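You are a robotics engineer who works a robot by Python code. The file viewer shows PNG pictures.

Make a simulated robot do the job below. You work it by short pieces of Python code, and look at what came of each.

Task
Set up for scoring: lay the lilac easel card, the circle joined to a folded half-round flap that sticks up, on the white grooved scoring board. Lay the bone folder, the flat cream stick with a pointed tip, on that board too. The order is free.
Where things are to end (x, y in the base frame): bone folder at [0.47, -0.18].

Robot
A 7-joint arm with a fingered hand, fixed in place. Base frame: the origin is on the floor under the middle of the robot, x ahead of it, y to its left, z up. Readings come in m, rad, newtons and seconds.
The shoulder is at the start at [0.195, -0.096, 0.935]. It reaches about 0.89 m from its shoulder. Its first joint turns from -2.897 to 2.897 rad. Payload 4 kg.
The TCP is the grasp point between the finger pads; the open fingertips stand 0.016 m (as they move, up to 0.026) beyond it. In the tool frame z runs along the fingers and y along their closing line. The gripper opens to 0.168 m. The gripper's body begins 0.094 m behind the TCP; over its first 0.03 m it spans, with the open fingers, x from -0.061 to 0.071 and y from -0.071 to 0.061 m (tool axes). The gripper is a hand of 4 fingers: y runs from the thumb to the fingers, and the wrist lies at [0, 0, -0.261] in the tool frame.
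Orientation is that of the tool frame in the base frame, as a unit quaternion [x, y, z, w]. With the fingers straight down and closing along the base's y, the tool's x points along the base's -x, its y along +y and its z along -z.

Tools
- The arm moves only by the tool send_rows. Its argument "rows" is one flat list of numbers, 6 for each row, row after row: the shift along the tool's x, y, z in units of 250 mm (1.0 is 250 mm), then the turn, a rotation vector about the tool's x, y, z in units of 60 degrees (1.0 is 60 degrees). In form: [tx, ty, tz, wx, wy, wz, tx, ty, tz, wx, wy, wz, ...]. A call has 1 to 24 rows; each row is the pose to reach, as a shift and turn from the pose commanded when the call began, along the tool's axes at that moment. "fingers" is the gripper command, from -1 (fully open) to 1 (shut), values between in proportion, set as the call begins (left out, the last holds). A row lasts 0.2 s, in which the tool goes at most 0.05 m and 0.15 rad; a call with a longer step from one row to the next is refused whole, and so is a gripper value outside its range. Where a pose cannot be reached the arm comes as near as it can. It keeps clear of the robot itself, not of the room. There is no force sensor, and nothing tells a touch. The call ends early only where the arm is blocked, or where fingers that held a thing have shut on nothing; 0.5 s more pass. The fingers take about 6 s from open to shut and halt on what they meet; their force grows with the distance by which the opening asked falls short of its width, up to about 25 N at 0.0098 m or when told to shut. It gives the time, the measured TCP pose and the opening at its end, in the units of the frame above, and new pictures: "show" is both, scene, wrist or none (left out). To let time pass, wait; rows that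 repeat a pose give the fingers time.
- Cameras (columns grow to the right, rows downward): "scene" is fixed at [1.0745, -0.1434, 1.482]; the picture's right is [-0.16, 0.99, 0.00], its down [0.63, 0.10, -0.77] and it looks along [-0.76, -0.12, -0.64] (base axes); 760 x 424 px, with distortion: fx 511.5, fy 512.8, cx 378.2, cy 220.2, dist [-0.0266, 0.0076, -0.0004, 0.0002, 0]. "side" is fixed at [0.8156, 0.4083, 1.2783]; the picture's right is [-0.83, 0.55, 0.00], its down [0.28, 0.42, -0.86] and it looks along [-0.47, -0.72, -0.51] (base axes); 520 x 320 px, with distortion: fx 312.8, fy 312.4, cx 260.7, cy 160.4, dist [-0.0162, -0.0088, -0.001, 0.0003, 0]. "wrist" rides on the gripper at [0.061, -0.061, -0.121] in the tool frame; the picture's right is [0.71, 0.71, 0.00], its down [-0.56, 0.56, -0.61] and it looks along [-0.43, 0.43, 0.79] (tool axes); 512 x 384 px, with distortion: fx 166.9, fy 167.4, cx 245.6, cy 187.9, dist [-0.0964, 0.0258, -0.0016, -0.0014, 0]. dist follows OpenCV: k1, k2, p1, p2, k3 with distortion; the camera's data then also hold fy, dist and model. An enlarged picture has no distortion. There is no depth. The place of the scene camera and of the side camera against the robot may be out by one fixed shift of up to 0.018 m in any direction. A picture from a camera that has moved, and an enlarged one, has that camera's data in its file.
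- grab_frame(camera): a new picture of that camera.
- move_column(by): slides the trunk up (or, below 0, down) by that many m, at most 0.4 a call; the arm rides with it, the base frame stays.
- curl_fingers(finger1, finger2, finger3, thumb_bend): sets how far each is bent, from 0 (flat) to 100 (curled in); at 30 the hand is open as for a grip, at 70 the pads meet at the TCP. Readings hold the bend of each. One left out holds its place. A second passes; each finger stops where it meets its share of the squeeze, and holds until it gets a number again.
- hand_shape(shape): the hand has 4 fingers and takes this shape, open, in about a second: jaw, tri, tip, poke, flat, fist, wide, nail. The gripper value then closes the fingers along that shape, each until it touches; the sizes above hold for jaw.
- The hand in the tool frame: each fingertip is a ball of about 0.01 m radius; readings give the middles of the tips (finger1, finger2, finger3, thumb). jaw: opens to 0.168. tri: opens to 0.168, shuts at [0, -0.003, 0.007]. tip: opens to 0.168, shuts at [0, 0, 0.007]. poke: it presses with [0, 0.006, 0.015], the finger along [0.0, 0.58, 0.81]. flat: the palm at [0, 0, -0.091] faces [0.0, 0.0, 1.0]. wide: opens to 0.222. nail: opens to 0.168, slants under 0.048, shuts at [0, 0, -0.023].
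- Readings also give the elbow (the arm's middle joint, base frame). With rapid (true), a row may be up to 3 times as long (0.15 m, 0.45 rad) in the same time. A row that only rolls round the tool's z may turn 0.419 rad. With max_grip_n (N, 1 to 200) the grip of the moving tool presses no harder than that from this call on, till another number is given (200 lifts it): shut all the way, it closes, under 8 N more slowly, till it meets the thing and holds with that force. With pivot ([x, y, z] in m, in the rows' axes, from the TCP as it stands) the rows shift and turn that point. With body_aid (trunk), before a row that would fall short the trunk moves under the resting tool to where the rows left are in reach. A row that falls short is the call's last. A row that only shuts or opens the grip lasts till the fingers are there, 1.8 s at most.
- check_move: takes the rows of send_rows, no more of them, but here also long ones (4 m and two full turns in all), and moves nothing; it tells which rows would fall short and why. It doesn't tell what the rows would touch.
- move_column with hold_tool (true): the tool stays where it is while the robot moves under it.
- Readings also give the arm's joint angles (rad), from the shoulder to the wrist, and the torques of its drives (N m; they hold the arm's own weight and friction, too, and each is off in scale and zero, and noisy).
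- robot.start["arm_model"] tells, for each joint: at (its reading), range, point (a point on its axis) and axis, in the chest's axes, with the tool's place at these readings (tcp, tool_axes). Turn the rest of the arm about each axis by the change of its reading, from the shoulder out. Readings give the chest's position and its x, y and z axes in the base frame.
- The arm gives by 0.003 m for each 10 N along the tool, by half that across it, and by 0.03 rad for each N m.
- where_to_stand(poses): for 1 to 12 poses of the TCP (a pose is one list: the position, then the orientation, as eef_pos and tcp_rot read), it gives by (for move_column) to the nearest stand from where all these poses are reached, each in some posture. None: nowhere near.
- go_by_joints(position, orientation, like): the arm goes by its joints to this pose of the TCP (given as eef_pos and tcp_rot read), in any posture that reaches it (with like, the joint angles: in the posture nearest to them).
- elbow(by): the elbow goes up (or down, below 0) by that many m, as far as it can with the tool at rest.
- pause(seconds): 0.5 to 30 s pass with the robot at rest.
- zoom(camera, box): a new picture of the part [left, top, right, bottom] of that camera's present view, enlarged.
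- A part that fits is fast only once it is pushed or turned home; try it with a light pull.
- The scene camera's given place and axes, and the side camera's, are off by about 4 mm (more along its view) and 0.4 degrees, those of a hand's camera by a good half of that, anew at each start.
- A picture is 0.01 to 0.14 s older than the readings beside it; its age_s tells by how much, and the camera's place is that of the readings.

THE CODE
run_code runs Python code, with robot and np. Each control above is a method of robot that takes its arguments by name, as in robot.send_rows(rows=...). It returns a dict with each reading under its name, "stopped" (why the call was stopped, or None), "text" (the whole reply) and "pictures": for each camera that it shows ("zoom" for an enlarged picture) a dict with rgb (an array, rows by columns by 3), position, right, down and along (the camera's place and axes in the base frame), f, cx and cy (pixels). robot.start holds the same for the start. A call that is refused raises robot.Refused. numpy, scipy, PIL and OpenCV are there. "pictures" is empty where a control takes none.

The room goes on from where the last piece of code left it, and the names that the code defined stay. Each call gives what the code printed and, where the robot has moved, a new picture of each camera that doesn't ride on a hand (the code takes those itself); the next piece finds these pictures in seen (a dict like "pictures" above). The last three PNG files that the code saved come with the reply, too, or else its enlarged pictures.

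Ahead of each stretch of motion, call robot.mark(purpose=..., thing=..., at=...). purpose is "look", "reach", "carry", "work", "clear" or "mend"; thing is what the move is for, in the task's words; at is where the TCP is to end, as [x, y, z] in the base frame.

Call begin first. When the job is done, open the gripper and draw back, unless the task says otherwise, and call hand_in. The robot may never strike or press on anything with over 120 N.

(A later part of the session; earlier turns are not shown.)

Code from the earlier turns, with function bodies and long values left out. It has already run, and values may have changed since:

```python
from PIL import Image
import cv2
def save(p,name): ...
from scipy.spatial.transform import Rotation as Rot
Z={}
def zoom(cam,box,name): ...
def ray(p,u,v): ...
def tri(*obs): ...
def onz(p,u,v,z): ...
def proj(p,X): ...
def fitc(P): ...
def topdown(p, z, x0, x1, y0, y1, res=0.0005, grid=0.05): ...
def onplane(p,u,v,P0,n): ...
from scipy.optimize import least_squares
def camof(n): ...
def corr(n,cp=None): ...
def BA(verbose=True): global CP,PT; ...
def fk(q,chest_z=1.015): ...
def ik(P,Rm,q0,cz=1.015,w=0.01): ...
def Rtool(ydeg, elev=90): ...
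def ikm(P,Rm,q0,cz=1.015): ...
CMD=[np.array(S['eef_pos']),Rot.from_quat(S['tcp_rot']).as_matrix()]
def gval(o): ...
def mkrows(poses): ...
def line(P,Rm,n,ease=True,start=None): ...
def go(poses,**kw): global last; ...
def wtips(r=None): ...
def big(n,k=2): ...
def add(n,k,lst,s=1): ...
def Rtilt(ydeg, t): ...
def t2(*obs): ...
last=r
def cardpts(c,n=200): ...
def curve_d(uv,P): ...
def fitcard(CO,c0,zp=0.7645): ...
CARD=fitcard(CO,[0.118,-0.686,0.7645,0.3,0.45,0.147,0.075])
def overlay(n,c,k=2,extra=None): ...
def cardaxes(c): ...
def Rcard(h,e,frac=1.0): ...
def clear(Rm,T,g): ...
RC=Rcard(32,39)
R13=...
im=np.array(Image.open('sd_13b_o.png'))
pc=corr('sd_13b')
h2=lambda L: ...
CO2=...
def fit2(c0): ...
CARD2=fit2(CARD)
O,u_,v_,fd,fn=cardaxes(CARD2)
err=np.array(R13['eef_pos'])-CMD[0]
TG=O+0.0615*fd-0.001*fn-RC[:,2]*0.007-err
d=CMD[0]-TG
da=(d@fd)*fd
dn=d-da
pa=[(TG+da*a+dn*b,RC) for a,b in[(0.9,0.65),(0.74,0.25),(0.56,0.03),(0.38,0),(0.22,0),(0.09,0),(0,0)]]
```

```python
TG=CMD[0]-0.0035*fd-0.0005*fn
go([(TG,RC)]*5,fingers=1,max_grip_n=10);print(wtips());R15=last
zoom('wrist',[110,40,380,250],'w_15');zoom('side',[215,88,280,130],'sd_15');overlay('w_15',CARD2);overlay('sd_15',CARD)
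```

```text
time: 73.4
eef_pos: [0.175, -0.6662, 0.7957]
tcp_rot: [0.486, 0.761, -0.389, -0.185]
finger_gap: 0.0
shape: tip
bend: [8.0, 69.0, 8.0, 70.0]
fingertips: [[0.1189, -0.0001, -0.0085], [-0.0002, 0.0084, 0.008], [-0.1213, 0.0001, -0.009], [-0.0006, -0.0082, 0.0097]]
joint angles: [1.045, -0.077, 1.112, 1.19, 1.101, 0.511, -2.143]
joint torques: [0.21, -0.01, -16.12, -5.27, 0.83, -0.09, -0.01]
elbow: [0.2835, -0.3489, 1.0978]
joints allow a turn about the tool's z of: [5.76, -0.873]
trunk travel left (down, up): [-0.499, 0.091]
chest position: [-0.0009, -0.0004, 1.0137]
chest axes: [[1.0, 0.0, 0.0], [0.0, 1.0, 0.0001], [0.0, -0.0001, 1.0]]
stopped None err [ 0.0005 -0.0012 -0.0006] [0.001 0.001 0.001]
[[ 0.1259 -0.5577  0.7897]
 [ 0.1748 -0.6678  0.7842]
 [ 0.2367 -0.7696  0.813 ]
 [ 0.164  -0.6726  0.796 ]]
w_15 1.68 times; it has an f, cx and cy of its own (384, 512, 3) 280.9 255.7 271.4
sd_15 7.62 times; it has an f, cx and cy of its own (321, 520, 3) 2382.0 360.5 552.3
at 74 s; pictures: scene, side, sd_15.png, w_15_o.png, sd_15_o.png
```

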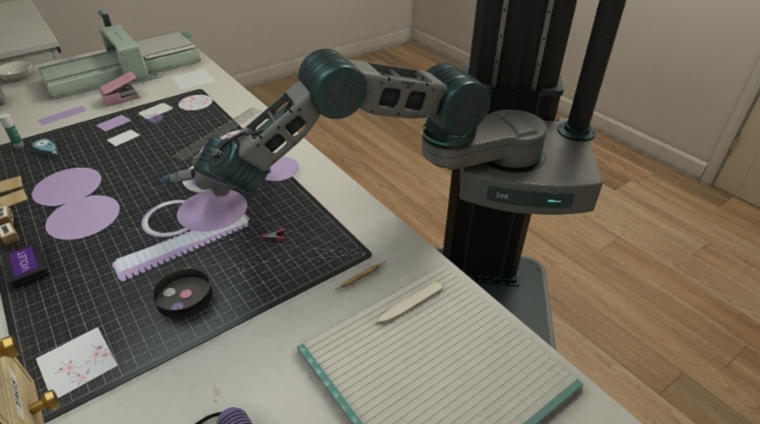

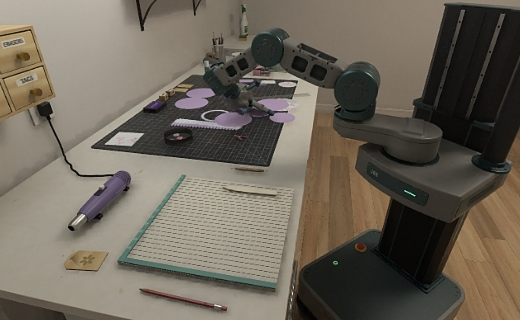

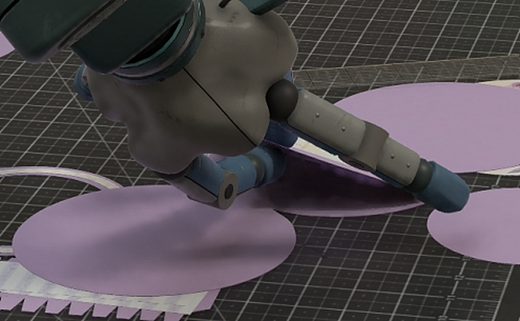

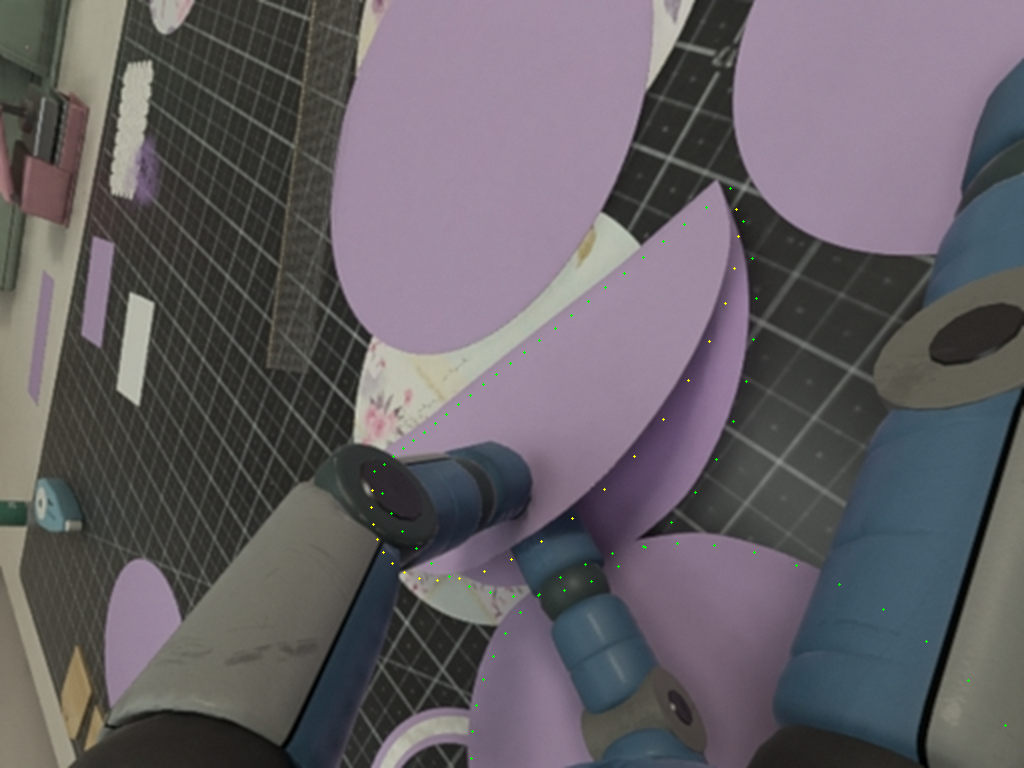

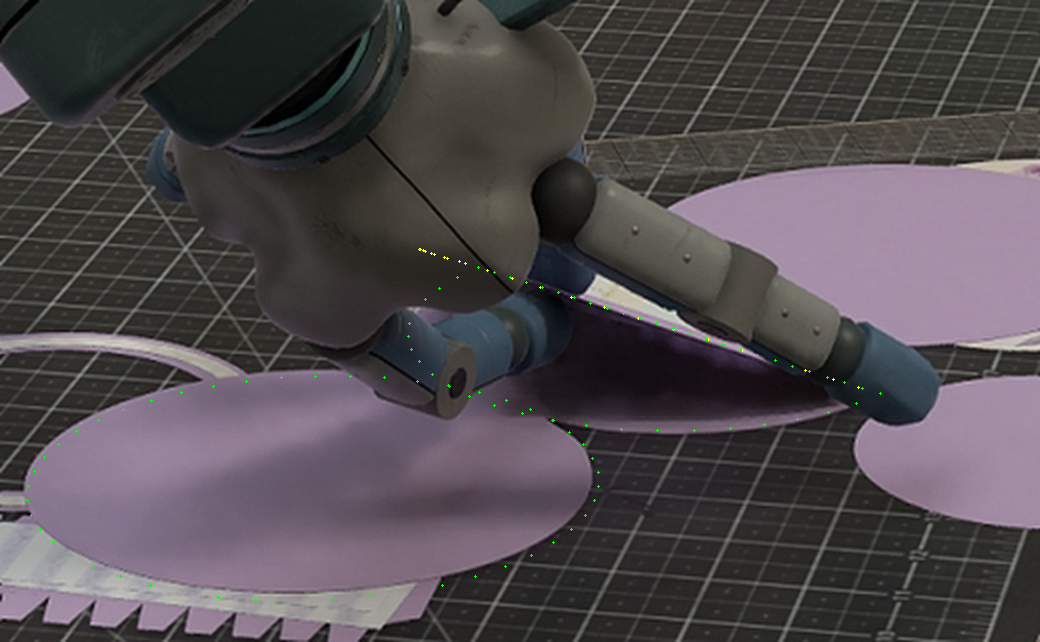

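```python
robot.mark(purpose='carry',thing='lilac easel card',at=[0.62,-0.15,0.80])
P0=CMD[0].copy()
go([(P0+[0,0,dz],RC) for dz in(0.004,0.011,0.021,0.033,0.044,0.052)]);print(wtips());R16=last
zoom('wrist',[110,40,380,250],'w_16');big('w_16');zoom('side',[195,75,295,140],'sd_16');big('sd_16');zoom('scene',[140,120,300,250],'sc_16');big('sc_16')
```

```text
time: 75.7
eef_pos: [0.1751, -0.6667, 0.8488]
tcp_rot: [0.485, 0.761, -0.389, -0.185]
finger_gap: 0.0
shape: tip
bend: [27.0, 69.0, 27.0, 70.0]
fingertips: [[0.0964, 0.0002, 0.0056], [-0.0002, 0.0084, 0.008], [-0.0977, -0.0001, 0.0048], [-0.0004, -0.0069, 0.0092]]
joint angles: [1.037, -0.068, 1.007, 1.183, 1.161, 0.562, -2.262]
joint torques: [-0.08, -0.31, -16.89, -6.38, 1.58, -1.01, -0.04]
elbow: [0.2811, -0.3448, 1.123]
joints allow a turn about the tool's z of: [5.934, -0.698]
trunk travel left (down, up): [-0.499, 0.091]
chest position: [-0.0008, -0.0005, 1.0137]
chest axes: [[1.0, 0.0, -0.0001], [0.0, 1.0, 0.0002], [0.0001, -0.0002, 1.0]]
stopped None err [ 0.0006 -0.0017  0.0005] [0.001 0.002 0.003]
[[ 0.1271 -0.5839  0.8359]
 [ 0.1749 -0.6683  0.8373]
 [ 0.2169 -0.7549  0.8552]
 [ 0.1651 -0.6724  0.8484]]
w_16 1.68 times; it has an f, cx and cy of its own (384, 512, 3) 280.9 255.7 271.4
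sd_16 4.93 times; it has an f, cx and cy of its own (321, 520, 3) 1540.6 337.6 421.6
sc_16 3.23 times; it has an f, cx and cy of its own (422, 760, 3) 1651.8 893.4 324.7
at 76 s; pictures: scene, side, w_16.png, sd_16.png, sc_16.png
```

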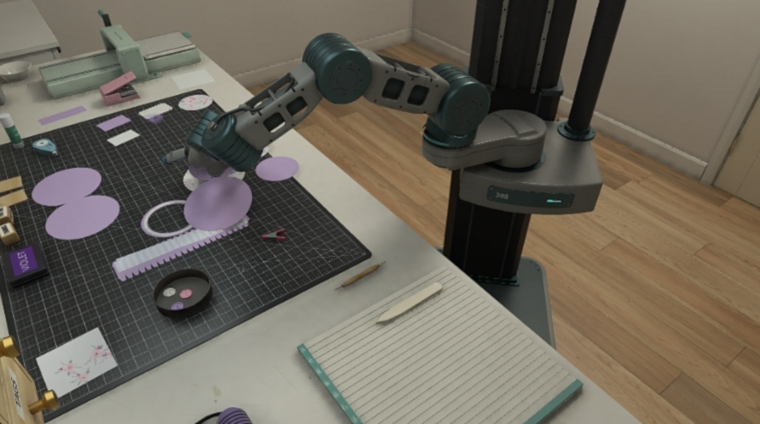

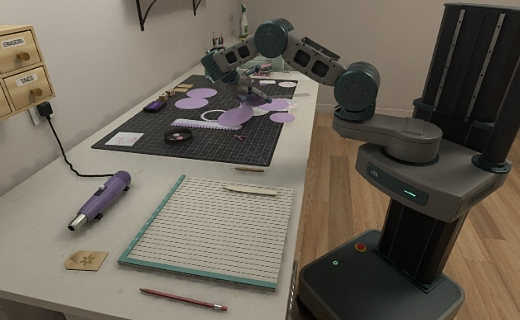

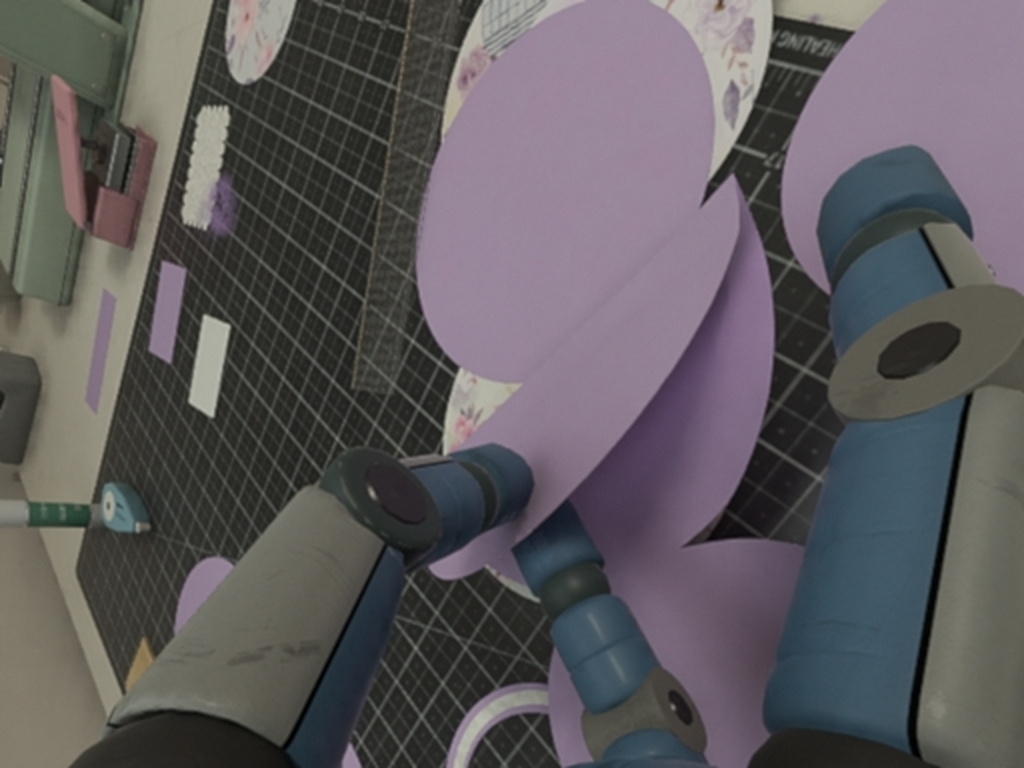

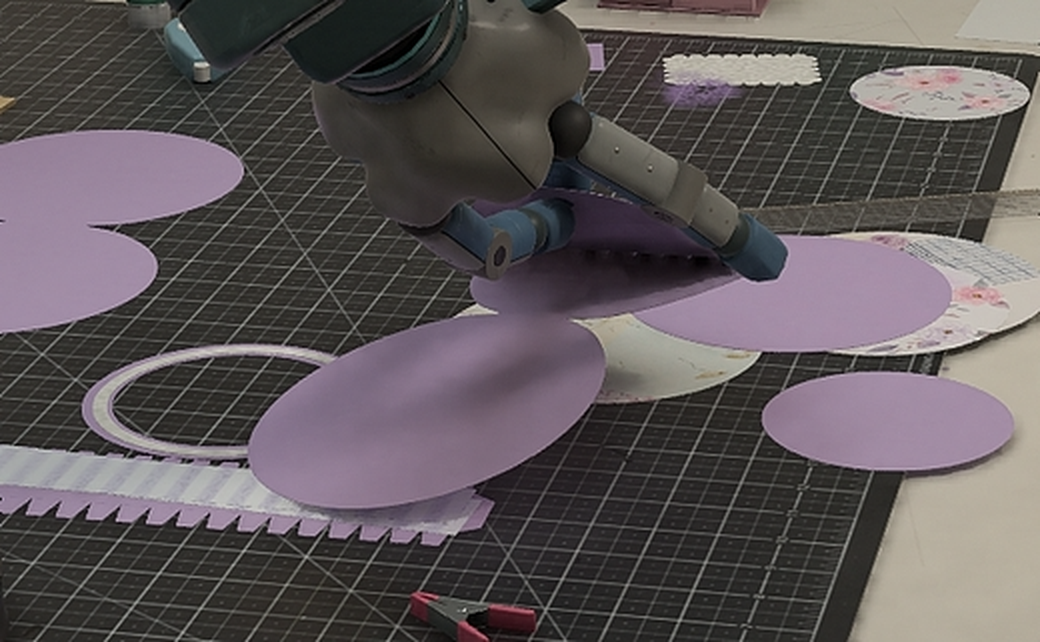

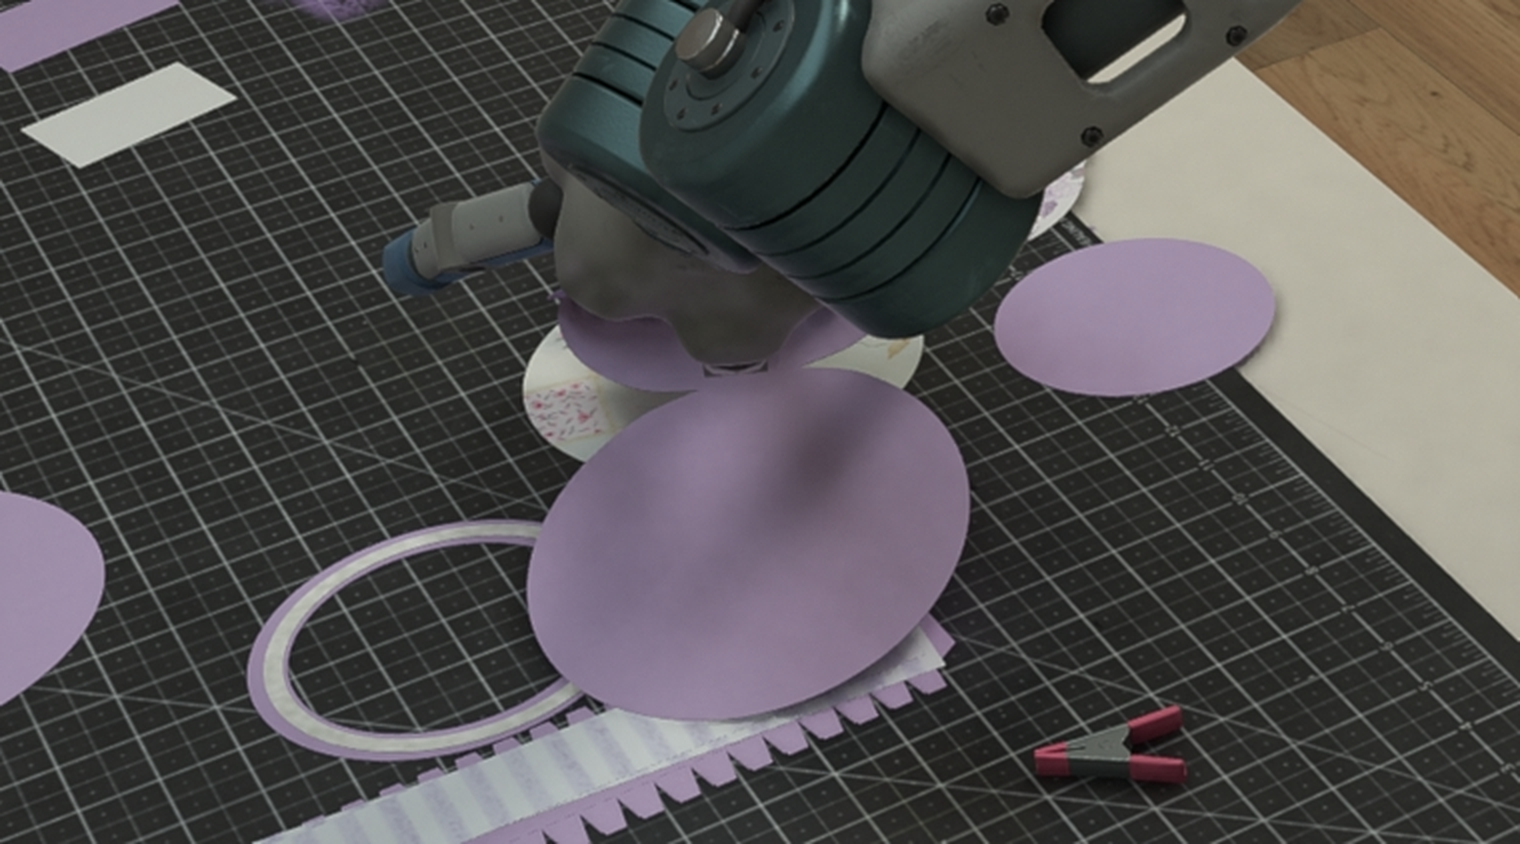

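```python
P0=CMD[0].copy()
pa=[]
for dz in(0.008,0.022,0.038,0.054,0.068,0.078):
    du=np.sqrt(0.226**2-0.04**2)-np.sqrt(0.226**2-(0.04+dz)**2);pa.append((P0+[0,0,dz]+du*u_,RC))
go(pa);print(wtips());R17=last
zoom('wrist',[110,40,380,280],'w_17');big('w_17');zoom('side',[175,45,305,140],'sd_17');big('sd_17');zoom('scene',[120,90,310,250],'sc_17');big('sc_17')
```

```text
time: 77.5
eef_pos: [0.2037, -0.6575, 0.9262]
tcp_rot: [0.486, 0.76, -0.389, -0.186]
finger_gap: 0.0
shape: tip
bend: [27.0, 69.0, 27.0, 70.0]
fingertips: [[0.0964, 0.0002, 0.0056], [-0.0002, 0.0084, 0.008], [-0.0962, -0.0004, 0.0053], [-0.0004, -0.0069, 0.0092]]
joint angles: [0.969, -0.049, 0.995, 0.895, 1.405, 0.67, -2.608]
joint torques: [-0.35, -0.36, -17.08, -6.69, 0.96, -1.45, 0.03]
elbow: [0.301, -0.3248, 1.1268]
joints allow a turn about the tool's z of: [5.585, -0.349]
trunk travel left (down, up): [-0.499, 0.091]
chest position: [-0.0009, -0.0006, 1.0137]
chest axes: [[1.0, 0.0, 0.0], [0.0, 1.0, 0.0003], [0.0, -0.0003, 1.0]]
stopped None err [ 0.0007 -0.0009 -0.0001] [ 0.001  0.003 -0.001]
[[ 0.1559 -0.5746  0.9133]
 [ 0.2035 -0.6591  0.9147]
 [ 0.244  -0.7448  0.9324]
 [ 0.1937 -0.6632  0.9258]]
w_17 1.47 times; it has an f, cx and cy of its own (384, 512, 3) 245.1 255.7 236.9
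sd_17 3.36 times; it has an f, cx and cy of its own (321, 520, 3) 1052.4 329.9 389.7
sc_17 2.62 times; it has an f, cx and cy of its own (422, 760, 3) 1340.6 810.4 342.9
at 78 s; pictures: scene, side, w_17.png, sd_17.png, sc_17.png
```

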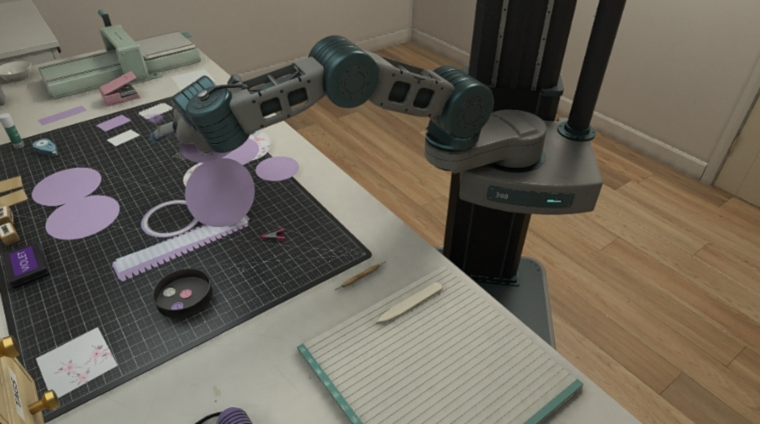

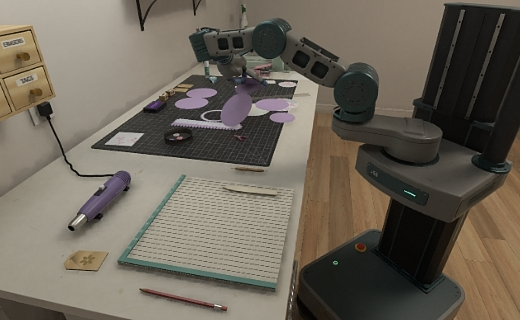

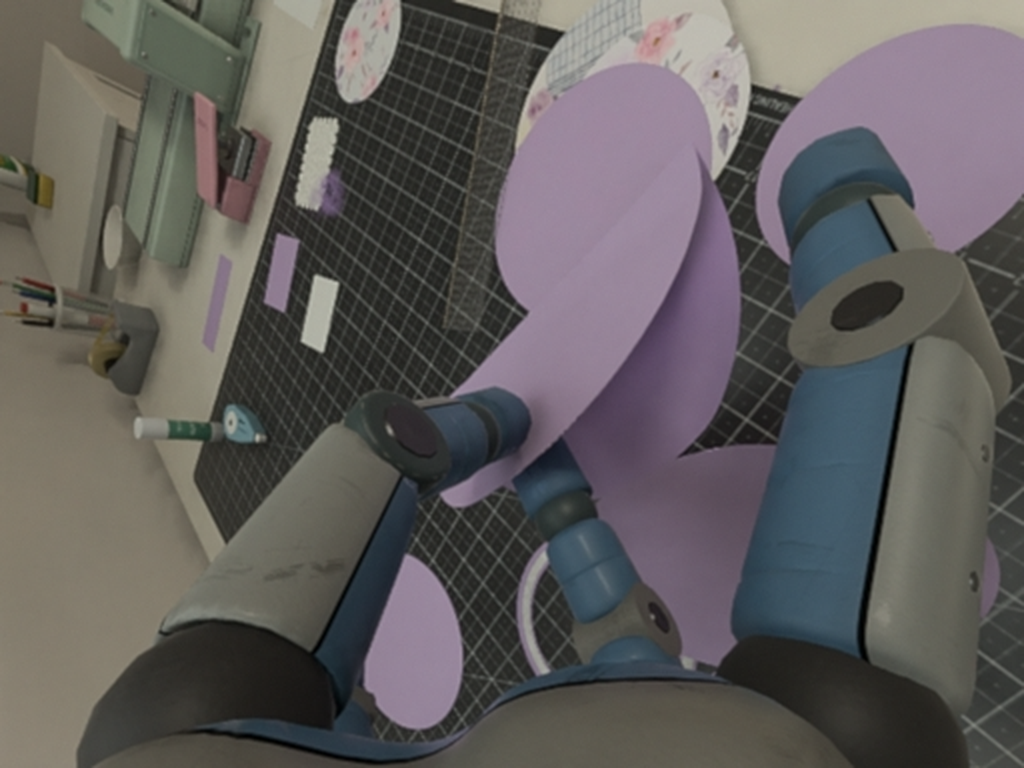

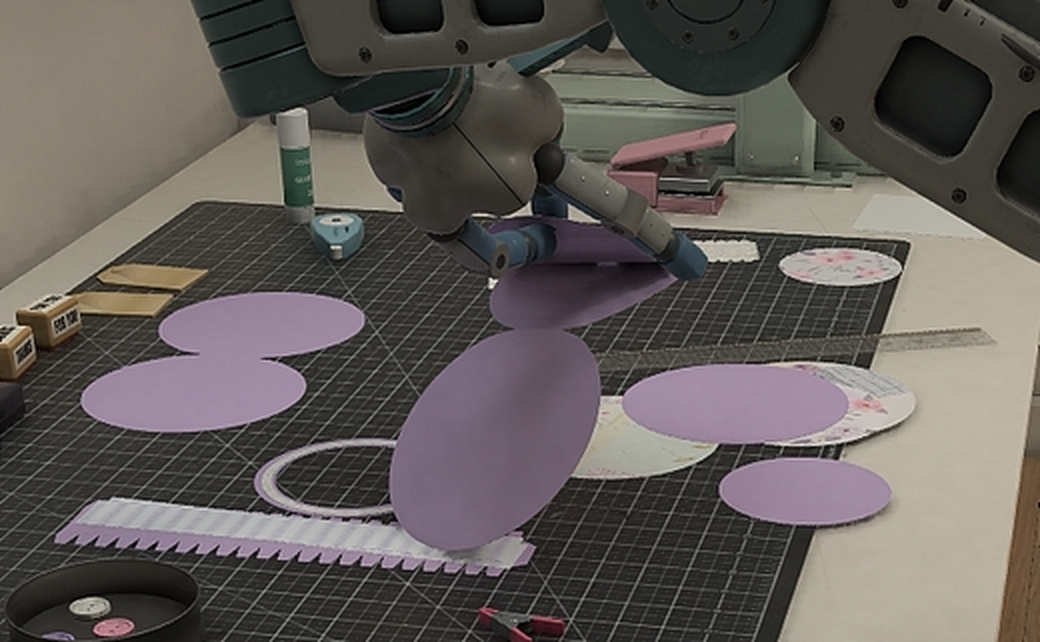

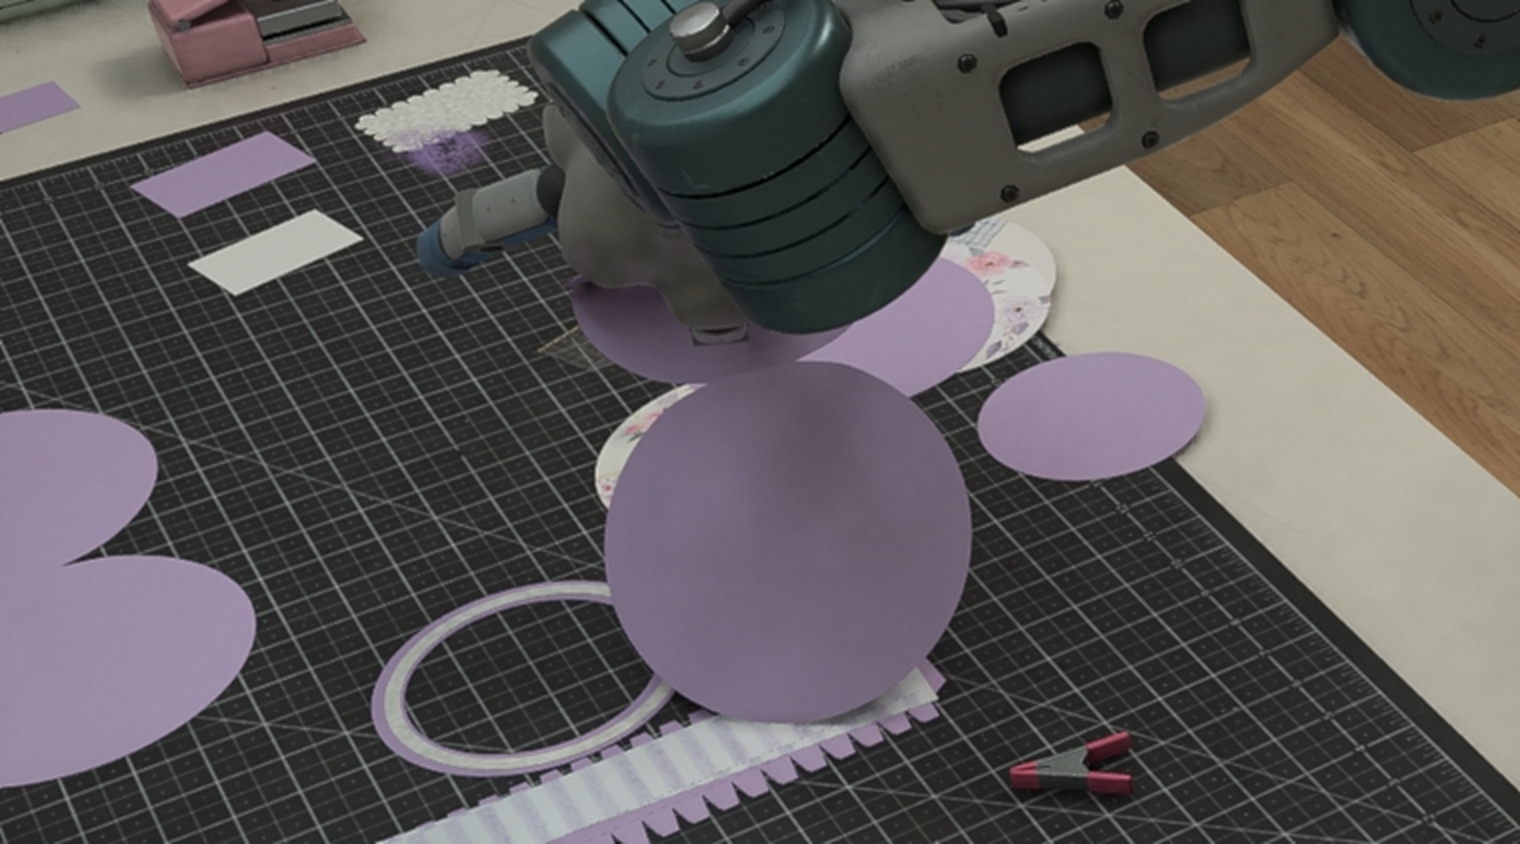

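```python
RR=0.0765;LN=0.0742
def card3(c,n=120):
    # c: fold centre(3), yaw, roll, flap elevation, half droop, circle droop
    O=np.array(c[:3]);a,ro,f,d1,d2=c[3:8]
    M=(Rot.from_euler('z',a)*Rot.from_euler('x',ro)).as_matrix();u,v,k=M.T
    t=np.linspace(-np.pi/2,np.pi/2,n)[:,None];t2_=np.linspace(-np.pi,np.pi,2*n)[:,None]
    e0=u*np.cos(f)+k*np.sin(f);e1=u*np.cos(d1)-k*np.sin(d1);e2=u*np.cos(d2)-k*np.sin(d2)
    return dict(flap=O+RR*(np.cos(t)*e0+np.sin(t)*v),half=O+RR*(np.cos(t)*e1+np.sin(t)*v),circ=O+LN*(e1+e2)+RR*(np.cos(t2_)*e2+np.sin(t2_)*v),fold=O+RR*np.linspace(-1,1,n)[:,None]*v,R=(O+RR*v)[None])
def fit3(CO,c0):
    cs={n:corr(n) for n,_,_ in CO}
    def r(c):
        M=card3(c);return np.concatenate([curve_d(proj(cs[n],M[k]),np.array(h2(P),float)) for n,k,P in CO])
    s=least_squares(r,c0,x_scale=[.001]*3+[.01]*5,loss='soft_l1',f_scale=2);print('rms',np.sqrt((s.fun**2).mean()).round(2),s.x[:3].round(4),np.degrees(s.x[3:]).round(1));return s.x
def overlay3(n,c,k=2):
    im=np.array(Image.fromarray(Z[n]['rgb']).resize((Z[n]['rgb'].shape[1]*k,Z[n]['rgb'].shape[0]*k),Image.LANCZOS))
    for nm,P in card3(c,25).items():
        for uv in (proj(corr(n),P)+0.5)*k: cv2.circle(im,tuple(uv.astype(int)),1,(255,255,0) if nm=='flap' else (0,255,0),-1)
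    Image.fromarray(im).save(n+'_o.png')
C17=fit3([('sc_17','circ',[(605,550),(640,440),(640,660),(790,722),(920,665),(972,530),(930,420),(840,365)]),('sc_17','half',[(575,310),(610,358),(680,383)]),
('sd_17','circ',[(389,485),(420,385),(450,550),(530,515),(585,440),(601,380)]),('sd_17','half',[(490,305),(620,308)]),
('w_17','R',[(695,147)]),('w_17','fold',[(525,318),(470,375)]),('w_17','flap',[(700,195),(672,282),(610,385),(560,438),(460,507)]),('w_17','half',[(739,290),(727,380),(700,430)]),('w_17','circ',[(740,445),(999,565)])],[0.15,-0.67,0.88,0.3,0,0.7,0.2,0.7])
P=card3(C17)['circ'];print('lowest',P[P[:,2].argmin()])
overlay3('sc_17',C17);overlay3('sd_17',C17);overlay3('w_17',C17)
```

```text
rms 1.37 [ 0.149  -0.6725  0.8919] [18.5  9.7 30.8 19.3 40.9]
lowest [ 0.32106606 -0.6127784   0.7688011 ]
at 78 s; pictures: sc_17_o.png, sd_17_o.png, w_17_o.png
```

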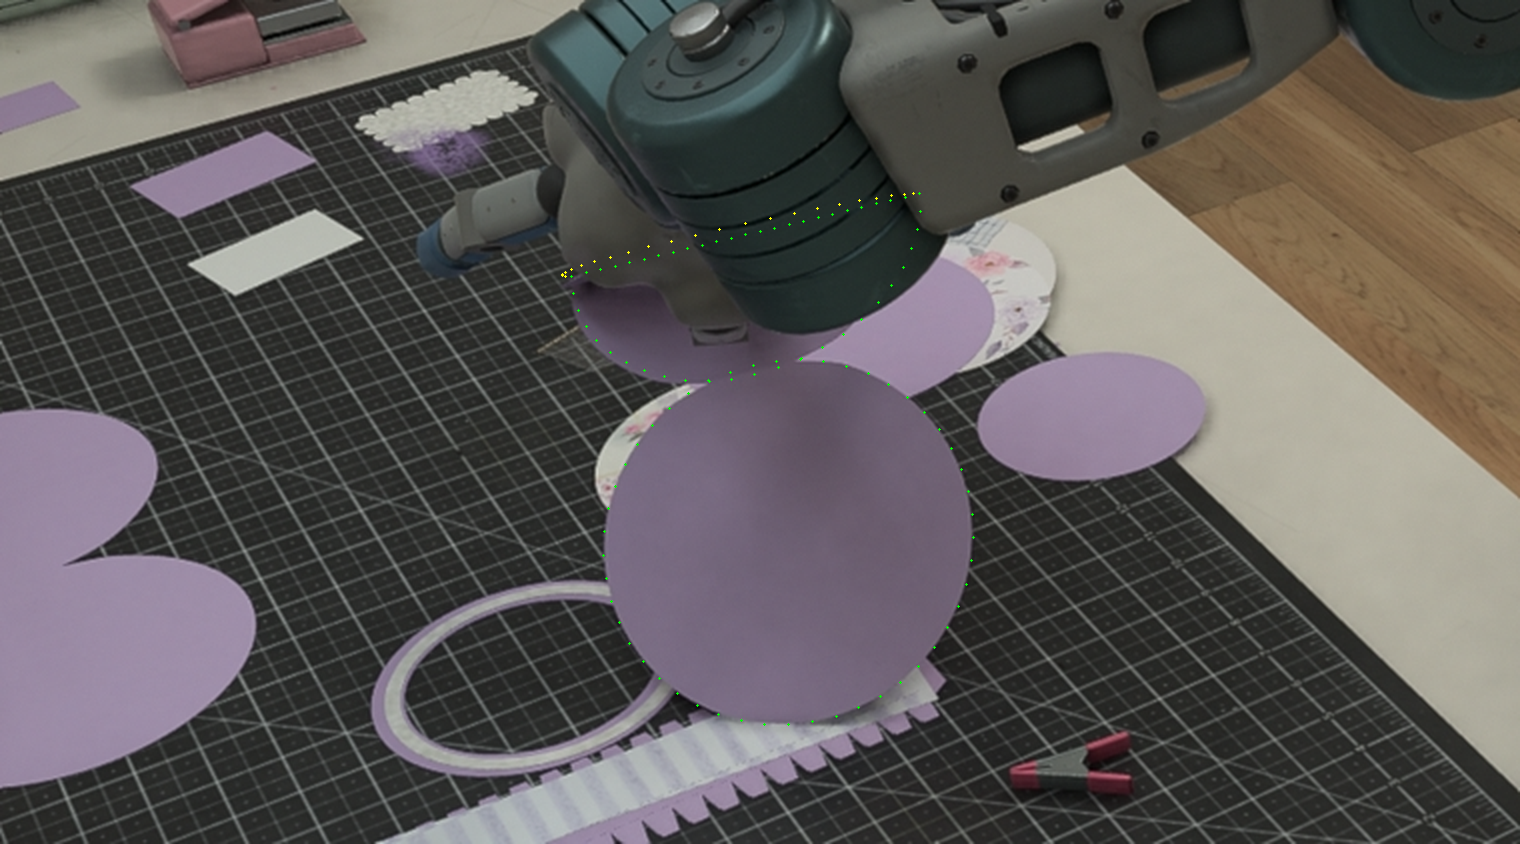

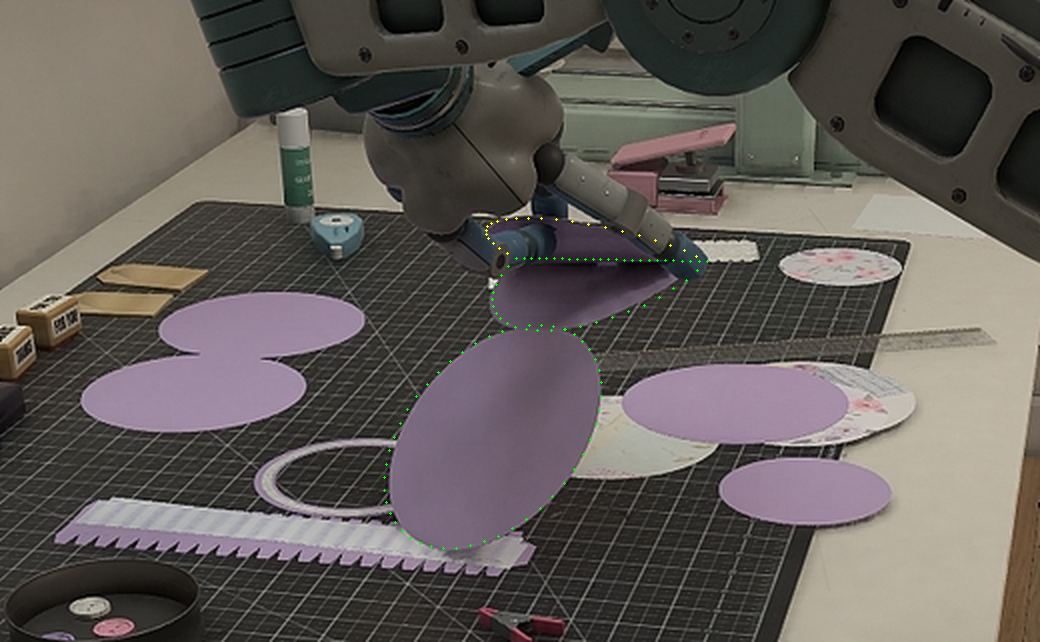

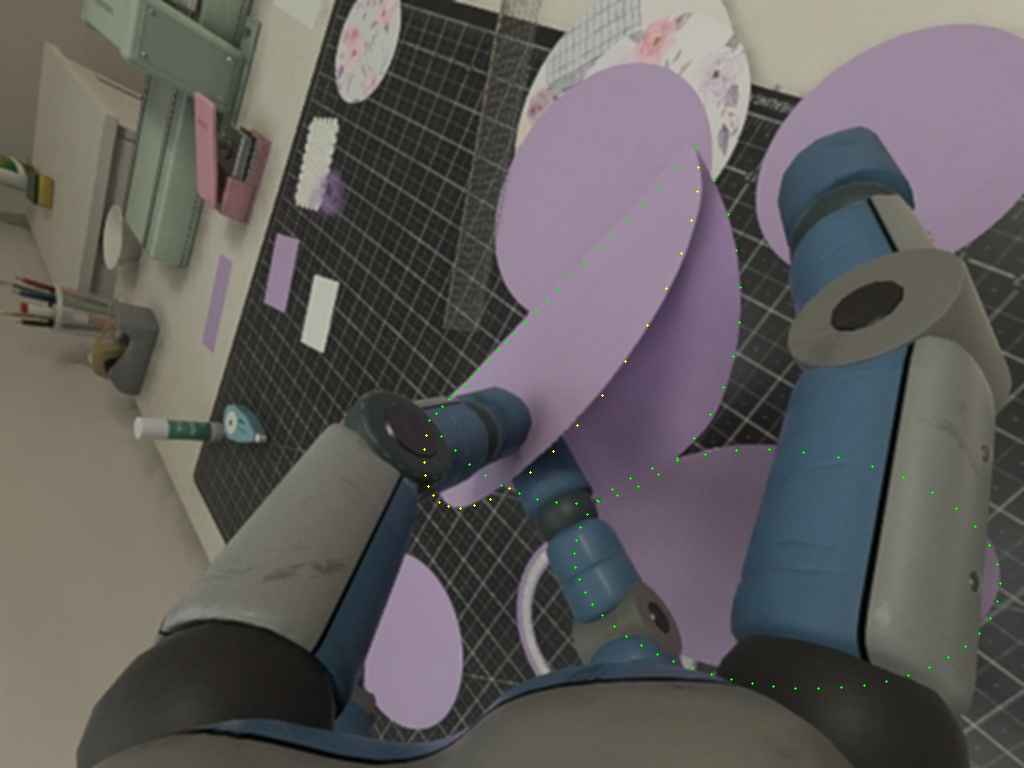

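```python
C16=fit3([('sc_16','circ',[(527,590),(580,465),(600,692),(730,720),(880,660),(970,510),(920,402)]),('sc_16','half',[(563,335),(610,379)]),
('sd_16','circ',[(248,450),(320,366),(360,508),(500,478),(606,368)]),('sd_16','half',[(471,287),(640,308)]),
('w_16','R',[(733,175)]),('w_16','fold',[(520,386),(470,438)]),('w_16','flap',[(735,240),(680,355),(600,462),(545,520),(450,578)]),('w_16','half',[(775,340),(755,460),(715,525)]),('w_16','circ',[(750,540),(548,690)])],[0.12,-0.68,0.815,0.3,0,0.6,0.1,0.2])
BC=np.array([0.360,-0.1265,0.769]);av=np.array([1,1,0])/2**.5;bv=np.array([1,-1,0])/2**.5
def Rz(d): return Rot.from_euler('z',d,degrees=True).as_matrix()
PSI=125.
uu=Rz(PSI)[:,0];OF=BC+av*(0.180-0.074*(uu@av))+bv*0.268
RP=Rz(PSI-17.5)@RC
TF=OF+uu*0.058*np.cos(0.47)+[0,0,0.058*np.sin(0.47)+0.002]-RP[:,2]*0.0085
TH=TF+uu*0.034+[0,0,0.165]
print(OF,TF,TH)
def carry():
    P0=CMD[0].copy();pa=[];N=24
    for i in range(1,N+1):
        t=i/N;ss=lambda x:(lambda y:3*y*y-2*y**3)(np.clip(x,0,1))
        s=ss((t-0.08)/0.92);yaw=(PSI-17.5)*(0.35*t+0.65*ss(t))
        P=P0+(TH-P0)*s;P[2]=P0[2]+0.065*ss(t/0.25)+(TH[2]-P0[2]-0.065)*ss((t-0.65)/0.35)
        pa.append((P,Rz(yaw)@RC))
    return pa
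pa=carry();print(robot.check_move(rows=mkrows(pa))['text'])
print(robot.check_move(rows=mkrows(pa[1::2]+line(TF,RP,6,start=pa[-1])+[(TF+uu*0.05+[0,0,0.025],RP),(TF+uu*0.06+[0,0,0.12],RP)]))['text'])
q=np.array(last['joint angles'])
for P,Rm in pa[::2]+[pa[-1],(TF,RP)]:
    q,e=ikm(P,Rm,q);low=P+Rm@RC.T@(np.array([0.321,-0.613,0.769])-CMD[0]);print(P.round(3),q.round(2),round(e,3),low.round(3))
```

```text
rms 2.12 [ 0.1236 -0.6804  0.813 ] [18.5  6.7 35.4  8.4 12.6]
[ 0.66769754 -0.19781169  0.769     ] [ 0.63301431 -0.15116247  0.80261663] [ 0.61351271 -0.1233113   0.96761663]
every row is in reach
fingertips at the last pose, as now bent (base frame): [[0.547, -0.195, 0.956], [0.614, -0.124, 0.956], [0.684, -0.058, 0.975], [0.62, -0.132, 0.968]]
every row is in reach
fingertips at the last pose, as now bent (base frame): [[0.532, -0.173, 0.911], [0.599, -0.103, 0.911], [0.669, -0.037, 0.93], [0.606, -0.111, 0.923]]
[ 0.203 -0.657  0.931] [ 0.78  0.2   0.93  0.99  1.29  0.63 -2.57] 0.0 [ 0.319 -0.609  0.774]
[ 0.206 -0.653  0.959] [ 0.7   0.32  0.77  1.18  1.16  0.58 -2.57] 0.0 [ 0.317 -0.594  0.802]
[ 0.225 -0.628  0.987] [ 0.62  0.38  0.55  1.43  1.04  0.51 -2.55] 0.0 [ 0.327 -0.555  0.829]
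[ 0.258 -0.585  0.991] [ 0.52  0.43  0.35  1.73  0.91  0.42 -2.5 ] 0.0 [ 0.346 -0.495  0.834]
[ 0.303 -0.527  0.991] [ 0.41  0.44  0.15  2.    0.82  0.34 -2.47] 0.0 [ 0.372 -0.422  0.834]
[ 0.354 -0.46   0.991] [ 0.05  0.79  0.07  2.09  0.69  0.26 -2.55] 0.0 [ 0.401 -0.343  0.834]
[ 0.409 -0.388  0.991] [-0.31  1.07  0.05  2.1   0.59  0.22 -2.61] 0.0 [ 0.431 -0.265  0.834]
[ 0.464 -0.317  0.991] [-0.56  1.19  0.04  2.1   0.54  0.21 -2.65] 0.0 [ 0.461 -0.191  0.834]
[ 0.516 -0.25   0.99 ] [-0.7   1.19  0.04  2.11  0.51  0.19 -2.67] 0.0 [ 0.489 -0.127  0.832]
[ 0.56  -0.193  0.983] [-0.76  1.13  0.05  2.12  0.47  0.16 -2.68] 0.0 [ 0.513 -0.076  0.825]
[ 0.593 -0.15   0.975] [-0.77  1.06  0.06  2.14  0.42  0.12 -2.7 ] 0.0 [ 0.53  -0.041  0.817]
[ 0.611 -0.126  0.969] [-0.76  1.02  0.06  2.16  0.36  0.08 -2.73] 0.0 [ 0.537 -0.024  0.811]
[ 0.614 -0.123  0.968] [-0.76  1.04  0.06  2.16  0.33  0.07 -2.76] 0.0 [ 0.536 -0.024  0.81 ]
[ 0.633 -0.151  0.803] [-0.7   1.03  0.59  2.16  0.32 -0.44 -2.63] 0.0 [ 0.556 -0.052  0.645]
at 78 s; pictures: scene, side
```

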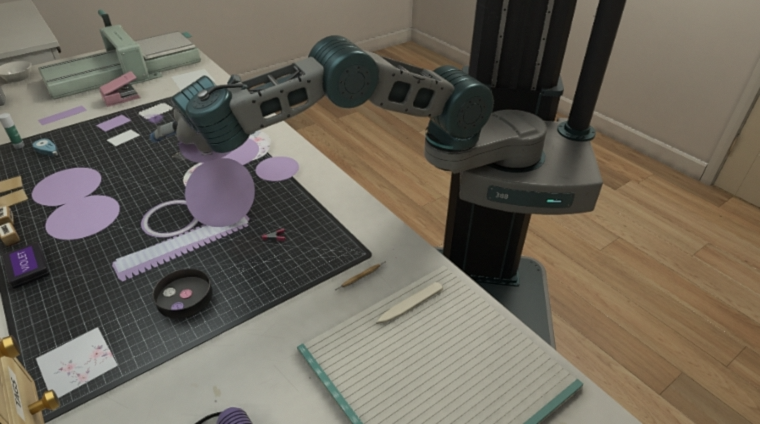

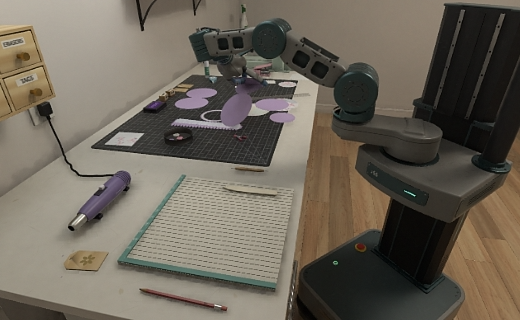

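```python
TH=TF+uu*0.080+[0,0,0.205]
def carry():
    P0=CMD[0].copy();pa=[];N=24;ss=lambda x:(lambda y:3*y*y-2*y**3)(np.clip(x,0,1))
    d0=0.036*u_-0.008*v_
    for i in range(1,N+1):
        t=i/N;s=ss((t-0.12)/0.88);yaw=(PSI-17.5)*(0.45*t+0.55*ss(t))
        P=P0+d0*ss(t/0.2)+(TH-P0-d0)*s;P[2]=P0[2]+0.10*ss(t/0.3)+(TH[2]-P0[2]-0.10)*ss((t-0.65)/0.35)
        pa.append((P,Rz(yaw)@RC))
    return pa
pa=carry();ck=robot.check_move(rows=mkrows(pa))['text'];print(ck)
print(max(np.linalg.norm(a[0]-b[0]) for a,b in zip(pa,pa[1:])))
if ck.startswith('every row'):
    robot.mark(purpose='carry',thing='lilac easel card',at=TF.round(4).tolist())
    go(pa);print(wtips());R18=last
    zoom('wrist',[110,40,380,280],'w_18');big('w_18');zoom('side',[100,70,330,290],'sd_18');big('sd_18');zoom('scene',[290,160,600,424],'sc_18');big('sc_18')
```

```text
every row is in reach
fingertips at the last pose, as now bent (base frame): [[0.521, -0.157, 0.996], [0.588, -0.086, 0.996], [0.657, -0.02, 1.015], [0.594, -0.094, 1.008]]
0.04727109361373248
time: 82.9
eef_pos: [0.5862, -0.0857, 1.0084]
tcp_rot: [-0.326, 0.841, -0.379, 0.206]
finger_gap: 0.0
shape: tip
bend: [27.0, 69.0, 27.0, 70.0]
fingertips: [[0.0964, 0.0002, 0.0056], [-0.0004, 0.0103, 0.0094], [-0.0962, -0.0004, 0.0053], [0.0004, -0.0058, 0.0096]]
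joint angles: [0.209, -0.864, -0.197, 2.346, 1.009, 0.452, -2.379]
joint torques: [-0.82, -0.35, -5.22, -7.18, 1.38, -1.27, 0.04]
elbow: [0.2111, -0.0425, 1.2799]
joints allow a turn about the tool's z of: [5.585, -0.524]
trunk travel left (down, up): [-0.499, 0.091]
chest position: [-0.0009, -0.0003, 1.0135]
chest axes: [[1.0, 0.0, 0.0], [0.0, 1.0, 0.0], [0.0, 0.0, 1.0]]
stopped None err [-0.0009 -0.0001  0.0008] [-0.    -0.003  0.002]
[[ 0.5217 -0.1564  0.9951]
 [ 0.588  -0.085   0.9946]
 [ 0.6571 -0.0208  1.0149]
 [ 0.5939 -0.0937  1.0068]]
w_18 1.47 times; it has an f, cx and cy of its own (384, 512, 3) 245.1 255.7 236.9
sd_18 1.44 times; it has an f, cx and cy of its own (321, 520, 3) 451.7 326.9 131.3
sc_18 1.59 times; it has an f, cx and cy of its own (422, 760, 3) 812.4 272.7 95.6
at 84 s; pictures: scene, side, w_18.png, sd_18.png, sc_18.png
```

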